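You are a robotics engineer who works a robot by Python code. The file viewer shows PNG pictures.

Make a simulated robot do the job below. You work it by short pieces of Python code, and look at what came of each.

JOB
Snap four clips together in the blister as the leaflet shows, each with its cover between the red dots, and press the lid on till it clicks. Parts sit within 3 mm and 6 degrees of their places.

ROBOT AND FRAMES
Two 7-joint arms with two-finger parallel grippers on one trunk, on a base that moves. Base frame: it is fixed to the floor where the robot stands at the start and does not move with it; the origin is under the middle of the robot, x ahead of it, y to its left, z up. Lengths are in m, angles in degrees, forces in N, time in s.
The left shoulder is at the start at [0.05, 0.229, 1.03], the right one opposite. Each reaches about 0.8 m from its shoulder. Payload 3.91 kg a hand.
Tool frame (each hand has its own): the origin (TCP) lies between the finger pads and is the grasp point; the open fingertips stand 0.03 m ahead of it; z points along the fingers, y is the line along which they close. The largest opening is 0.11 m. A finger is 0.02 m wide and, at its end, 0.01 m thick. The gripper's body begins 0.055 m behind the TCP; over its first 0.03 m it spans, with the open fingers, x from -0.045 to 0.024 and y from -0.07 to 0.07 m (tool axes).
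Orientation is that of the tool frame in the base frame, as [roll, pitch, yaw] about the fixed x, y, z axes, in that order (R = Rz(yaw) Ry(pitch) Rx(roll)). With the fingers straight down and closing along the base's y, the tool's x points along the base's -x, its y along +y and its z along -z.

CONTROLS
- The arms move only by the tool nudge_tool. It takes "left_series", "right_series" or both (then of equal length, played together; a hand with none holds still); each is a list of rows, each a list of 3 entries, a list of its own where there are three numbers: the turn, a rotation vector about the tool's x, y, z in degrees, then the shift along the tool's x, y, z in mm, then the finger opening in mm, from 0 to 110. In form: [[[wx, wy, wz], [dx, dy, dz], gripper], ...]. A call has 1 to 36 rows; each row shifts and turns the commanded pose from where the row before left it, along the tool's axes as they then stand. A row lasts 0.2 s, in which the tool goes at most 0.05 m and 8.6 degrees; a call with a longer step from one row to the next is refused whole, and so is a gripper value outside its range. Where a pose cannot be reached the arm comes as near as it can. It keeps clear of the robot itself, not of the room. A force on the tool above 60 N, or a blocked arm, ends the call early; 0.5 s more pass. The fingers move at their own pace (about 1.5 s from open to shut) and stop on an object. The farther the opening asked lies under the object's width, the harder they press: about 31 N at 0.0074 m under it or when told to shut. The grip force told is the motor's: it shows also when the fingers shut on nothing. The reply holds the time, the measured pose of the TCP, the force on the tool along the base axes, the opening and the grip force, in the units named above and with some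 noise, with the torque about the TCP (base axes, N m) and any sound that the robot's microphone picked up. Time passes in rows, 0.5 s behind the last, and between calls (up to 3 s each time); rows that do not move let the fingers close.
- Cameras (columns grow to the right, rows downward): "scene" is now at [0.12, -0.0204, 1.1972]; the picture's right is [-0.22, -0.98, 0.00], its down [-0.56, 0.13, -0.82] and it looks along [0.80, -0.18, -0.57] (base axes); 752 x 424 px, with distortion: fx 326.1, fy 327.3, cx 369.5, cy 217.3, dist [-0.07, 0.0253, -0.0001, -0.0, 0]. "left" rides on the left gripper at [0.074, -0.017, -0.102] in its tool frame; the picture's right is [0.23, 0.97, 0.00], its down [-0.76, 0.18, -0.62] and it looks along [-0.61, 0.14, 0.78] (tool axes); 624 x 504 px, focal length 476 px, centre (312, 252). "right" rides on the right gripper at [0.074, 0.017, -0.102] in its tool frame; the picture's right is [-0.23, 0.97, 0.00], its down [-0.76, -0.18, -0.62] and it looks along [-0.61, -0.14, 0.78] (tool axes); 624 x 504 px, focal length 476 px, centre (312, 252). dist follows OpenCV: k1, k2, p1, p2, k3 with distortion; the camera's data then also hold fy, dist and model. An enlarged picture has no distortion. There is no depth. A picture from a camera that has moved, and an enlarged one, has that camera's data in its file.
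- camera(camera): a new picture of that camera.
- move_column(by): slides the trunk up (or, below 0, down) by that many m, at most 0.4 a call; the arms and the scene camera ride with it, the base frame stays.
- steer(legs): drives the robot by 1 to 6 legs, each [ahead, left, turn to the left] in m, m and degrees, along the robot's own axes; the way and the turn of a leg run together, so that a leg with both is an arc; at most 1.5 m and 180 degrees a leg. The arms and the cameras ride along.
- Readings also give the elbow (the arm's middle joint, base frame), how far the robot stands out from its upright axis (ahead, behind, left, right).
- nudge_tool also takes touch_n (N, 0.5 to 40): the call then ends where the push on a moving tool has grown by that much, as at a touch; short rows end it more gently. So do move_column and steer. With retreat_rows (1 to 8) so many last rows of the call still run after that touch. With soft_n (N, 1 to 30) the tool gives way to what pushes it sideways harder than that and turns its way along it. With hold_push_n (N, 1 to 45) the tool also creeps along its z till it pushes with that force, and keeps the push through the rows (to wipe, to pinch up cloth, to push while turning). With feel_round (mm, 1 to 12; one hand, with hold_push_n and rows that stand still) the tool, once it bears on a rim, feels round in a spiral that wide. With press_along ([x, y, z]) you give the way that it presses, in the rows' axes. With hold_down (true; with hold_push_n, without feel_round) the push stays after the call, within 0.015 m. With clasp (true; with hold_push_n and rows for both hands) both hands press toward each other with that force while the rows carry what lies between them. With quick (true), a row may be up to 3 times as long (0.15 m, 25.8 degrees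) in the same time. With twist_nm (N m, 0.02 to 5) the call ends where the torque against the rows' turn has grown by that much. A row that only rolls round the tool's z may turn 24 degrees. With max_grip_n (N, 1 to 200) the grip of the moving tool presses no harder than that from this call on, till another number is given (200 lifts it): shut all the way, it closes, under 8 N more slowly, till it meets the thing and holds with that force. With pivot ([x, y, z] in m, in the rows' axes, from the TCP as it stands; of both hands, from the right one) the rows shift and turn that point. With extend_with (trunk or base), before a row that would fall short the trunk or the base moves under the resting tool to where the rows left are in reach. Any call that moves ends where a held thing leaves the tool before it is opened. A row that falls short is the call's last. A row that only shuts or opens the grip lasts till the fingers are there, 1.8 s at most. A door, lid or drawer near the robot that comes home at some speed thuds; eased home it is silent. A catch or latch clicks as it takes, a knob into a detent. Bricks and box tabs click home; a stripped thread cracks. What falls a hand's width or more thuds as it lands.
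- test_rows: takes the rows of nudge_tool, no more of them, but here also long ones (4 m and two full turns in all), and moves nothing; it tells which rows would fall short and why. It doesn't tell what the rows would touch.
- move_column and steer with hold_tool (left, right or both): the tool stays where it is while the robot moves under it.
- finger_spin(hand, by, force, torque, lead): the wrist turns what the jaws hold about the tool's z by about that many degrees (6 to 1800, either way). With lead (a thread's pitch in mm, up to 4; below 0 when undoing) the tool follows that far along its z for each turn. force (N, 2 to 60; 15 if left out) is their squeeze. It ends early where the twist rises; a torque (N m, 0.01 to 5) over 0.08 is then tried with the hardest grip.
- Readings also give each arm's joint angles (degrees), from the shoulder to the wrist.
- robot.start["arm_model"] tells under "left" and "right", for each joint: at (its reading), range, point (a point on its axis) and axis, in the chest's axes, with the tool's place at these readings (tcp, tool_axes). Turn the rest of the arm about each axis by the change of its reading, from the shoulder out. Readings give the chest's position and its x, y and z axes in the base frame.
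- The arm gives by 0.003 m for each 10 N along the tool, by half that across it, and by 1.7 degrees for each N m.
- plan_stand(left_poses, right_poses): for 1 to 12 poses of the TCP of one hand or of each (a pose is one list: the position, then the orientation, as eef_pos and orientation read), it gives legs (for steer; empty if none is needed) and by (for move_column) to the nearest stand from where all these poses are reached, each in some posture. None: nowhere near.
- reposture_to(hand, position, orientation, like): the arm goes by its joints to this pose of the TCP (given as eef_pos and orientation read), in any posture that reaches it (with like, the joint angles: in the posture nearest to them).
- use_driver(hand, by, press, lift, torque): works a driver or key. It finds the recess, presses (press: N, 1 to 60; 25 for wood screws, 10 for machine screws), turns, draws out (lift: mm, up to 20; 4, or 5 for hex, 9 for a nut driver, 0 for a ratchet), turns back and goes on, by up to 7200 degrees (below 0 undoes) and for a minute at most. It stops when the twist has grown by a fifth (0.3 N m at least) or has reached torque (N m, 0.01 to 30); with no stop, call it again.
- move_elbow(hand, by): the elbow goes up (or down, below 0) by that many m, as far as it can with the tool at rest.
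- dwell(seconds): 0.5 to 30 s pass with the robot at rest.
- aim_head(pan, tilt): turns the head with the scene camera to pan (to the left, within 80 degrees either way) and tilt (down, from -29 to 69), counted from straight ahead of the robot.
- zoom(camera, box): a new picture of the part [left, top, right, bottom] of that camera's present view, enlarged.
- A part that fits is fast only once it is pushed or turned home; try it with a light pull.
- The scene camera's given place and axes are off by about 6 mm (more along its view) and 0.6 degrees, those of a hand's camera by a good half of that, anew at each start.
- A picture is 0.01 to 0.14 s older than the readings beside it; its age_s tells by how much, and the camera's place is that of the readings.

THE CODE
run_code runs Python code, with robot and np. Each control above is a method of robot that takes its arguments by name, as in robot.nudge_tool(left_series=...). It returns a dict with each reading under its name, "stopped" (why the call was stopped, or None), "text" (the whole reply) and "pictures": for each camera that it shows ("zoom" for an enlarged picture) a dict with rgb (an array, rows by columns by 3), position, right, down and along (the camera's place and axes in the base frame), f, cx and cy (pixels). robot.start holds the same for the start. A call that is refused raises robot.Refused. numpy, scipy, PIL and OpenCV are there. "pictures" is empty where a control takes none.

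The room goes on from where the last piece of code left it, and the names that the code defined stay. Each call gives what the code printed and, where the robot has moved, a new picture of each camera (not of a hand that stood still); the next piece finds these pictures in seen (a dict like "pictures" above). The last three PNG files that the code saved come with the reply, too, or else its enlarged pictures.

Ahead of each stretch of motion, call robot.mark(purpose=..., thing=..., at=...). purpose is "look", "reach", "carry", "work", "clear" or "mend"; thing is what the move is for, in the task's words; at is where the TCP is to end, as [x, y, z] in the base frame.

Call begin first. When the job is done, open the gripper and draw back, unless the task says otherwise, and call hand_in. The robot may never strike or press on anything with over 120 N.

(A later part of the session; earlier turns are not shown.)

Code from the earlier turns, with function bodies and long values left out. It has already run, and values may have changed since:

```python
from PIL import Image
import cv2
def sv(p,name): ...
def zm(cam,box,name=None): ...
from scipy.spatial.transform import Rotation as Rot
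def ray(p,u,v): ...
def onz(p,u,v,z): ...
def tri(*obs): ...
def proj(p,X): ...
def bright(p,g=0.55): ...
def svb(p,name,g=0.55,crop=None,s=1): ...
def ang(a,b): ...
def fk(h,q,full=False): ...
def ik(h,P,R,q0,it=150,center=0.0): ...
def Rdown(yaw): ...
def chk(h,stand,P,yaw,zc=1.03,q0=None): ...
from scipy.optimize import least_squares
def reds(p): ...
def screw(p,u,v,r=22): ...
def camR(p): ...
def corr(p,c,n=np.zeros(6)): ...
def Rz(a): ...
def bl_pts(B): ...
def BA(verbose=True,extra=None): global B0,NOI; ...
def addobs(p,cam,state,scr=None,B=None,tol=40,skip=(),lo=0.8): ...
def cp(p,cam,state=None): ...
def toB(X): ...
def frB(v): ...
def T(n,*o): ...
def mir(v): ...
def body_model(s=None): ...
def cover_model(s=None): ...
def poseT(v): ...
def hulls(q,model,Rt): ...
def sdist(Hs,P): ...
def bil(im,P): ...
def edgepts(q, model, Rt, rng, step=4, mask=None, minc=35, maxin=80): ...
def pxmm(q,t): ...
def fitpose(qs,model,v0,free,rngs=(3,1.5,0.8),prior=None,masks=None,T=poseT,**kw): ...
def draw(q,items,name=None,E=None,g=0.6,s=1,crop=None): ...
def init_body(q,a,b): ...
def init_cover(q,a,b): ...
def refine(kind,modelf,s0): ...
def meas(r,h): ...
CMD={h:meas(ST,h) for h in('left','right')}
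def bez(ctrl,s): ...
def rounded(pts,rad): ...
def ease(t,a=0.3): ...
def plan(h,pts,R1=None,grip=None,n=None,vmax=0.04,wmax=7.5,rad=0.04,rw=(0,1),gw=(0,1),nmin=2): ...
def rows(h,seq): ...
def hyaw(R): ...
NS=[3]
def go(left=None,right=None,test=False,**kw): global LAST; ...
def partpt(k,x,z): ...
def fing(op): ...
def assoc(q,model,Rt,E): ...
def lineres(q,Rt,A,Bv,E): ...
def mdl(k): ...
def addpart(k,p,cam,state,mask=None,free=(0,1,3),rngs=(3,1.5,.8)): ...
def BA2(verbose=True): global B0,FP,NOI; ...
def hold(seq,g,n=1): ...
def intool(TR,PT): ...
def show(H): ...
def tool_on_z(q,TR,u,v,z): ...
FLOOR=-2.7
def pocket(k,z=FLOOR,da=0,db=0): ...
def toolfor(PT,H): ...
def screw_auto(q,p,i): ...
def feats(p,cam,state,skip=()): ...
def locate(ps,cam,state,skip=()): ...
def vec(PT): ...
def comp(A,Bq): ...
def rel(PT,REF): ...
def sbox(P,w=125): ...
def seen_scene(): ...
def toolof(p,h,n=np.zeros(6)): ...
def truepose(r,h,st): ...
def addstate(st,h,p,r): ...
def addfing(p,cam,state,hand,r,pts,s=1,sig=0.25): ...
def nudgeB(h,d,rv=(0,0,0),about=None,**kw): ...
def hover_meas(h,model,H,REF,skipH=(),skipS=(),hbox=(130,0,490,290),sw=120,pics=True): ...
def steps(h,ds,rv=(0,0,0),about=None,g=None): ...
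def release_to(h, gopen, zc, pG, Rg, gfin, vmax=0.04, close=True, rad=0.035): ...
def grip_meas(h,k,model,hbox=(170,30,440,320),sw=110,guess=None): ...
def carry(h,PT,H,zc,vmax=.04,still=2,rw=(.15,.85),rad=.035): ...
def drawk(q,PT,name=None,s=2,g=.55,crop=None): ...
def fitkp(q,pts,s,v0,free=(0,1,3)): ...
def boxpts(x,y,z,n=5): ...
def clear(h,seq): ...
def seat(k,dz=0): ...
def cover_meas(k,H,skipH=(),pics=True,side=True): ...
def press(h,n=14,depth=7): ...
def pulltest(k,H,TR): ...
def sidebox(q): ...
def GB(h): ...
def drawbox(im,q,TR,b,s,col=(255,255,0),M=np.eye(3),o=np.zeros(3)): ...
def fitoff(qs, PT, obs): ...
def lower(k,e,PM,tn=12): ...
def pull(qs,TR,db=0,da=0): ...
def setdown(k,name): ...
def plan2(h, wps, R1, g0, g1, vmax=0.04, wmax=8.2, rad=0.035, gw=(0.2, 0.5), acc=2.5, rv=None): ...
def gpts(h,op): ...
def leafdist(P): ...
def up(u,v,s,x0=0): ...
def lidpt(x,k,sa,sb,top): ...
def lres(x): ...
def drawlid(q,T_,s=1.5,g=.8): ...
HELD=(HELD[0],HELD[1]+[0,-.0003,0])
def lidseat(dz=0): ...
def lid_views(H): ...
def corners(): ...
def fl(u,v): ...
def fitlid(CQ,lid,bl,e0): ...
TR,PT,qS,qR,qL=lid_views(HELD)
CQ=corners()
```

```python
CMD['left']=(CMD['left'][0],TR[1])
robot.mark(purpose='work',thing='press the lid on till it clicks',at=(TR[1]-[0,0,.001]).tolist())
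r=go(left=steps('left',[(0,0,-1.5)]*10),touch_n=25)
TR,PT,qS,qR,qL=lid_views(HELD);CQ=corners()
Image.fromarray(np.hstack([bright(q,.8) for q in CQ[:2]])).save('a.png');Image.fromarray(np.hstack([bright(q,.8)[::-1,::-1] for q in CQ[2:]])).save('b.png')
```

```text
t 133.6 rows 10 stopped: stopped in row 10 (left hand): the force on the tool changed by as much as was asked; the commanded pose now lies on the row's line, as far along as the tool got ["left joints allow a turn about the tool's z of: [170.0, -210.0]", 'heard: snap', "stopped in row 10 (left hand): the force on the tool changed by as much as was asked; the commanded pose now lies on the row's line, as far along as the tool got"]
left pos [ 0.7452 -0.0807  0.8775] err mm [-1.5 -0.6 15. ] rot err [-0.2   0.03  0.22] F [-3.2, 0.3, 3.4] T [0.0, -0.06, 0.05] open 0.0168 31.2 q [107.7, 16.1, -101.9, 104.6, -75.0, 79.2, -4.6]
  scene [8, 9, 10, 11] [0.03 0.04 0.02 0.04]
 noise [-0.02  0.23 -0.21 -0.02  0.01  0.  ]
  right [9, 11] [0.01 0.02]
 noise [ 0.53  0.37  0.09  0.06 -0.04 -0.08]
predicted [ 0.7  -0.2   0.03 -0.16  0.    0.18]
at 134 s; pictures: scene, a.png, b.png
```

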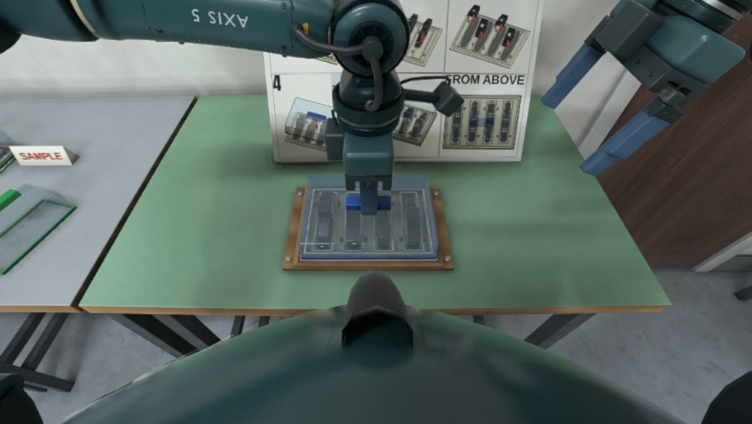

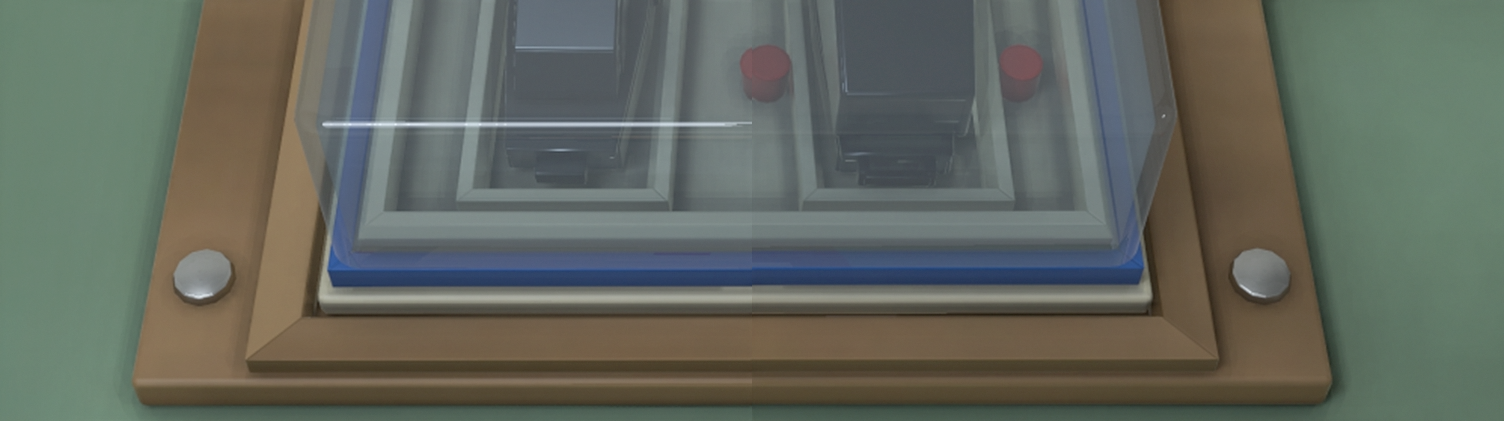

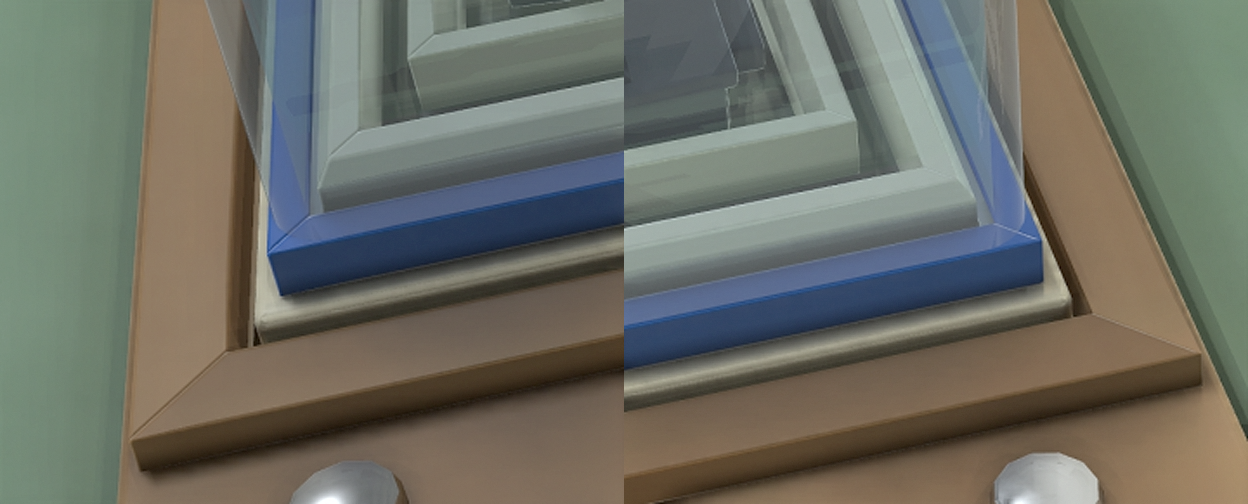

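```python
CMD['left']=(CMD['left'][0],TR[1]);CQ0=CQ
robot.mark(purpose='work',thing='try the lid with a light pull',at=(TR[1]+[0,0,.002]).tolist())
r=go(left=steps('left',[(0,0,1),(0,0,1),(0,0,.8),(0,0,0)]),touch_n=8)
CQ=corners()
Image.fromarray(np.hstack([bright(q,.8) for q in CQ[:2]])).save('a.png');Image.fromarray(np.hstack([bright(q,.8)[::-1,::-1] for q in CQ[2:]])).save('b.png')
```

```text
t 134.5 rows 4 stopped: None ["left joints allow a turn about the tool's z of: [170.0, -220.0]"]
left pos [ 0.745  -0.0796  0.8777] err mm [-1.2  1.1 -2.3] rot err [-0.19  0.13  0.22] F [0.8, -0.8, -2.0] T [0.02, 0.0, 0.0] open 0.0168 30.6 q [107.8, 16.2, -101.7, 104.5, -74.6, 79.4, -4.7]
at 135 s; pictures: scene, a.png, b.png
```

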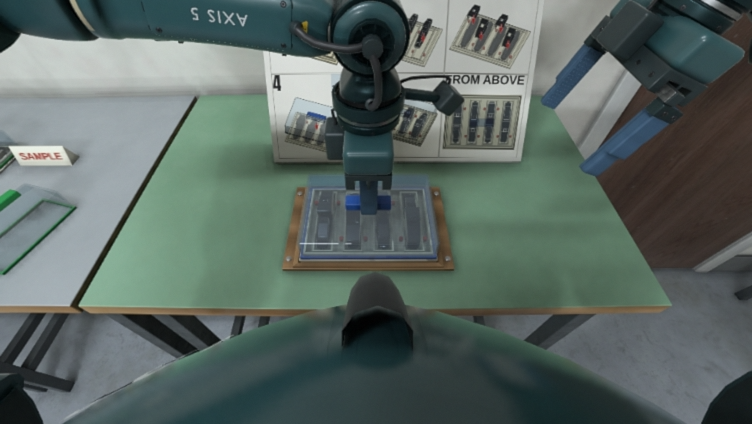

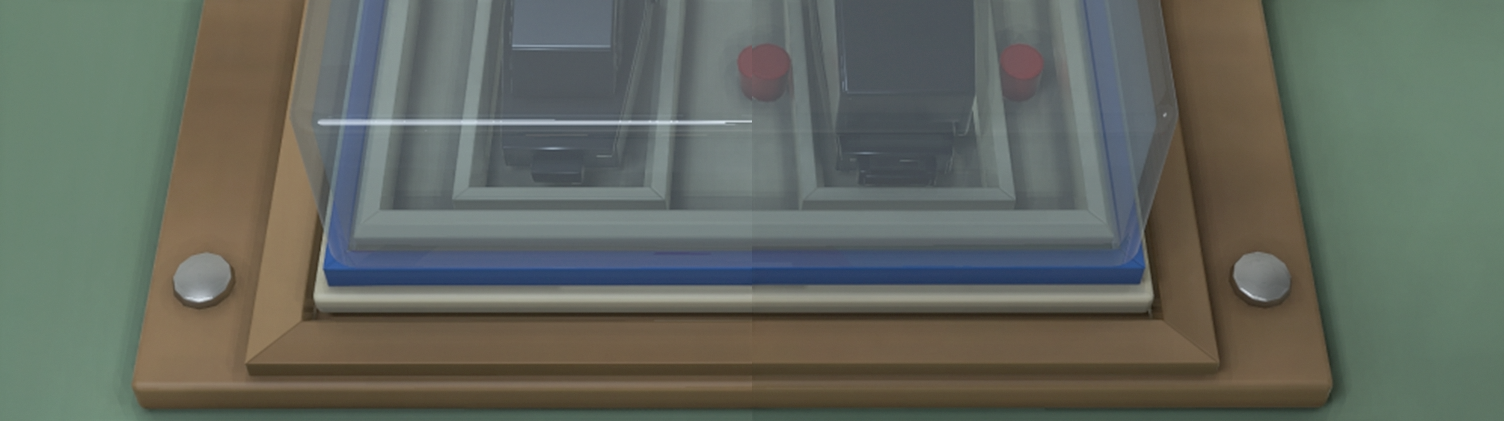

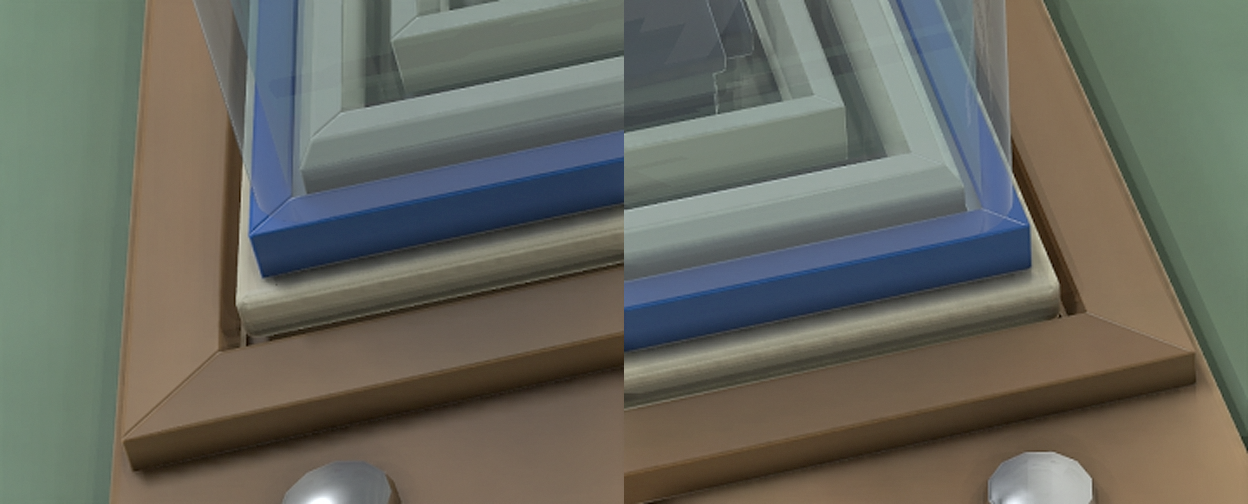

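```python
robot.mark(purpose='carry',thing='closed pack back into its frame',at=TR[1].tolist())
r=go(left=steps('left',[(0,0,-1)]*7),touch_n=5)
CMD['left']=meas(r,'left');p0=CMD['left'][1]
CQ=corners();Image.fromarray(np.hstack([bright(q,.8)[::-1,::-1] for q in CQ[2:]])).save('c.png')
if r['stopped'] and p0[2]<0.8785:
    pE=frB([-10,190,190])
    s1=plan2('left',[(p0+[0,0,.075],0),(pE,1)],CMD['left'][0],36,70,vmax=.04,rad=.05,acc=3.5,gw=(.3,.9))
    robot.mark(purpose='clear',thing='lid',at=pE.tolist())
    r=go(left=[(*CMD['left'],36)]+s1)
    st=NS[0];Sb=zm('scene',[278,165,460,280]);Rb=zm('right',[240,80,480,310])
    svb(Sb,'a.png',.75,s=1.7);Image.fromarray(cv2.resize(bright(Rb,.75)[::-1,::-1],None,fx=1.8,fy=1.8,interpolation=cv2.INTER_CUBIC)).save('b.png')
```

```text
t 136.4 rows 7 stopped: stopped in row 7 (left hand): the force on the tool changed by as much as was asked; the commanded pose now lies on the row's line, as far along as the tool got ["left joints allow a turn about the tool's z of: [170.0, -220.0]", "stopped in row 7 (left hand): the force on the tool changed by as much as was asked; the commanded pose now lies on the row's line, as far along as the tool got"]
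left pos [ 0.7455 -0.0799  0.8766] err mm [-0.7  0.8  3.6] rot err [-0.11 -0.08  0.32] F [-0.2, -0.2, 0.6] T [-0.01, -0.05, 0.03] open 0.0168 30.9 q [107.6, 16.2, -101.9, 104.7, -75.0, 79.2, -4.5]
t 139.5 rows 11 stopped: None ["left joints allow a turn about the tool's z of: [150.0, -220.0]"]
left pos [0.755  0.1104 1.003 ] err mm [-0.7 -0.2  0.1] rot err [ 0.2  -0.02 -0.1 ] F [-0.1, 0.1, 0.0] T [-0.01, 0.02, 0.01] open 0.0706 0.1 q [120.4, 50.2, -94.0, 114.6, -64.1, 99.3, -24.1]
at 140 s; pictures: scene, left, c.png, a.png, b.png
```

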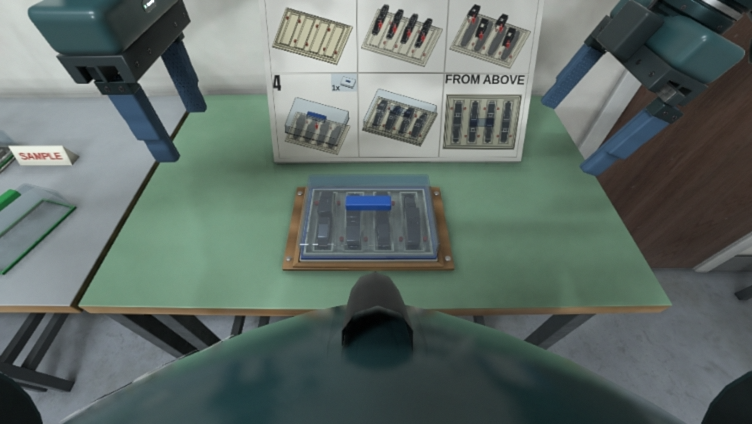

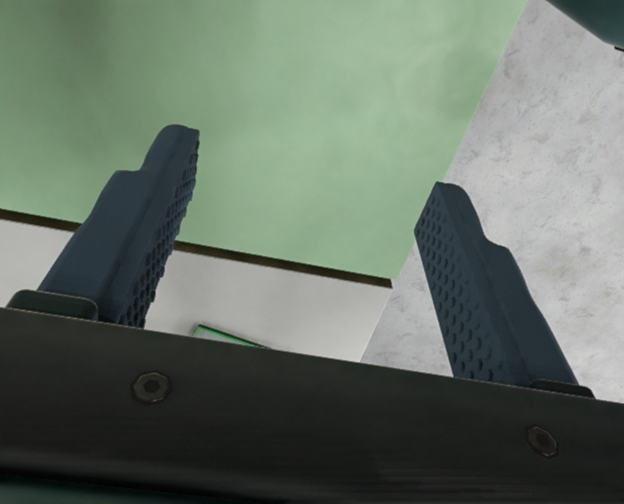

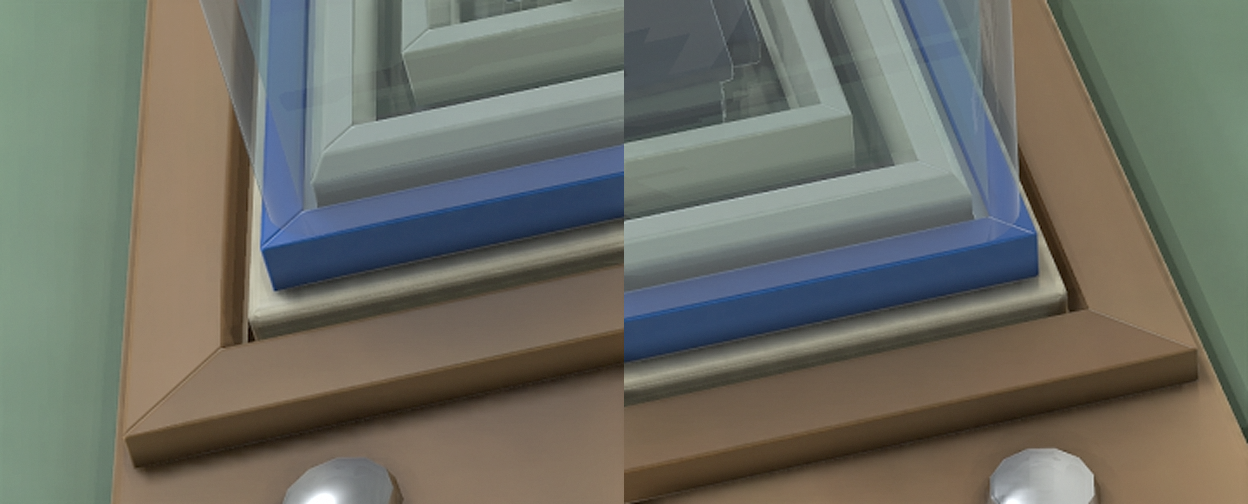

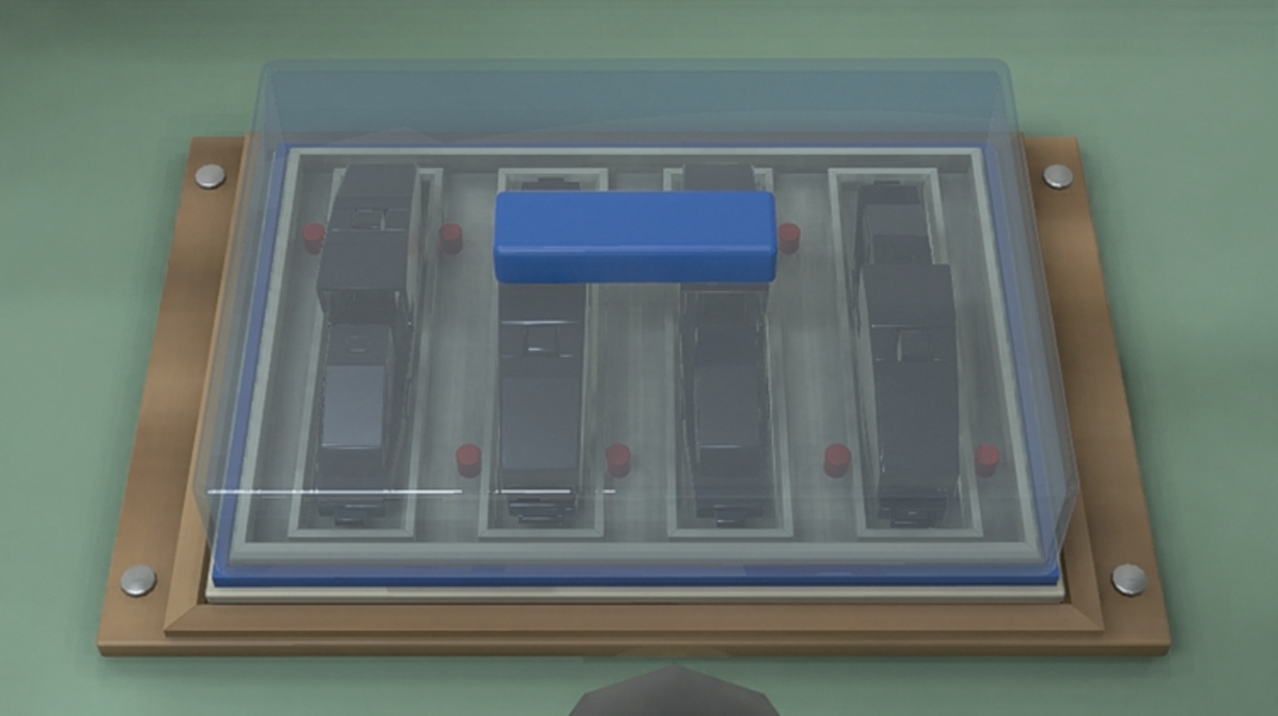

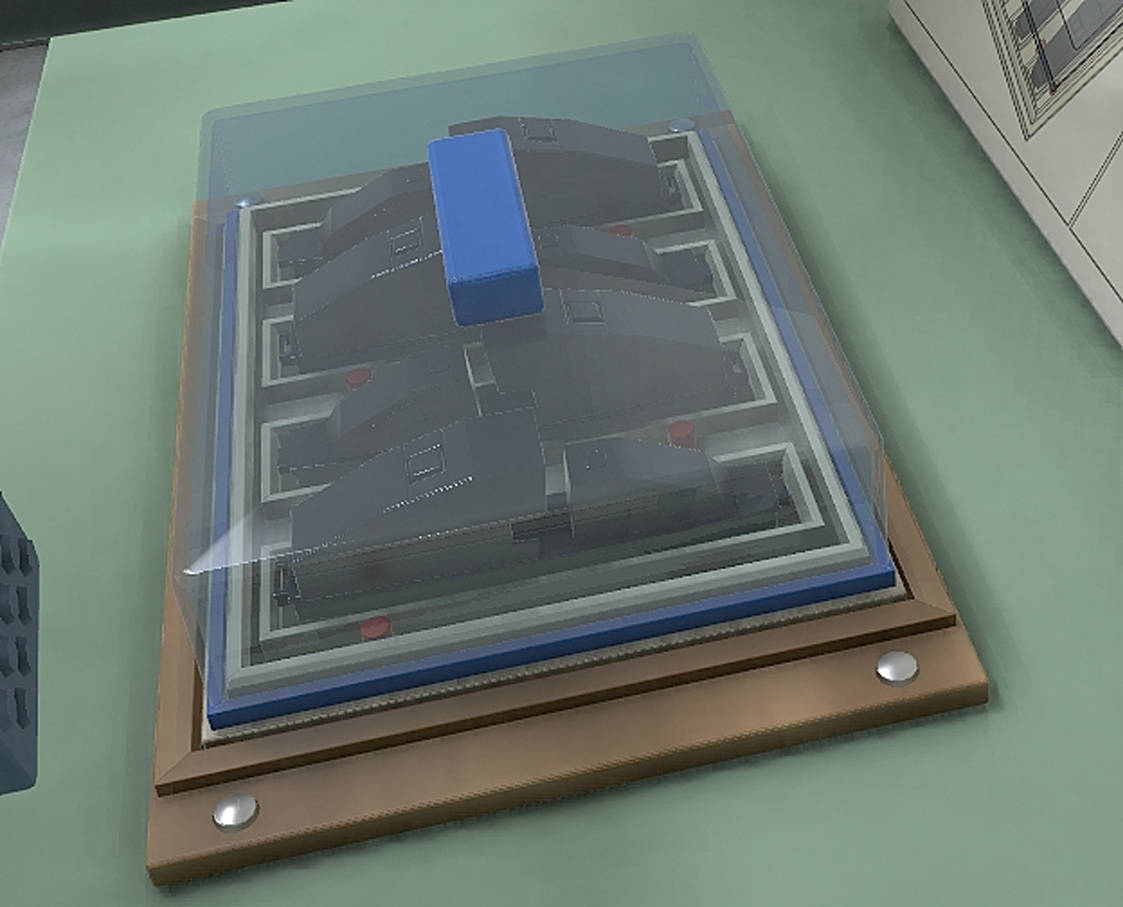

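Request:
hand_in()

```text
Handed in.
```

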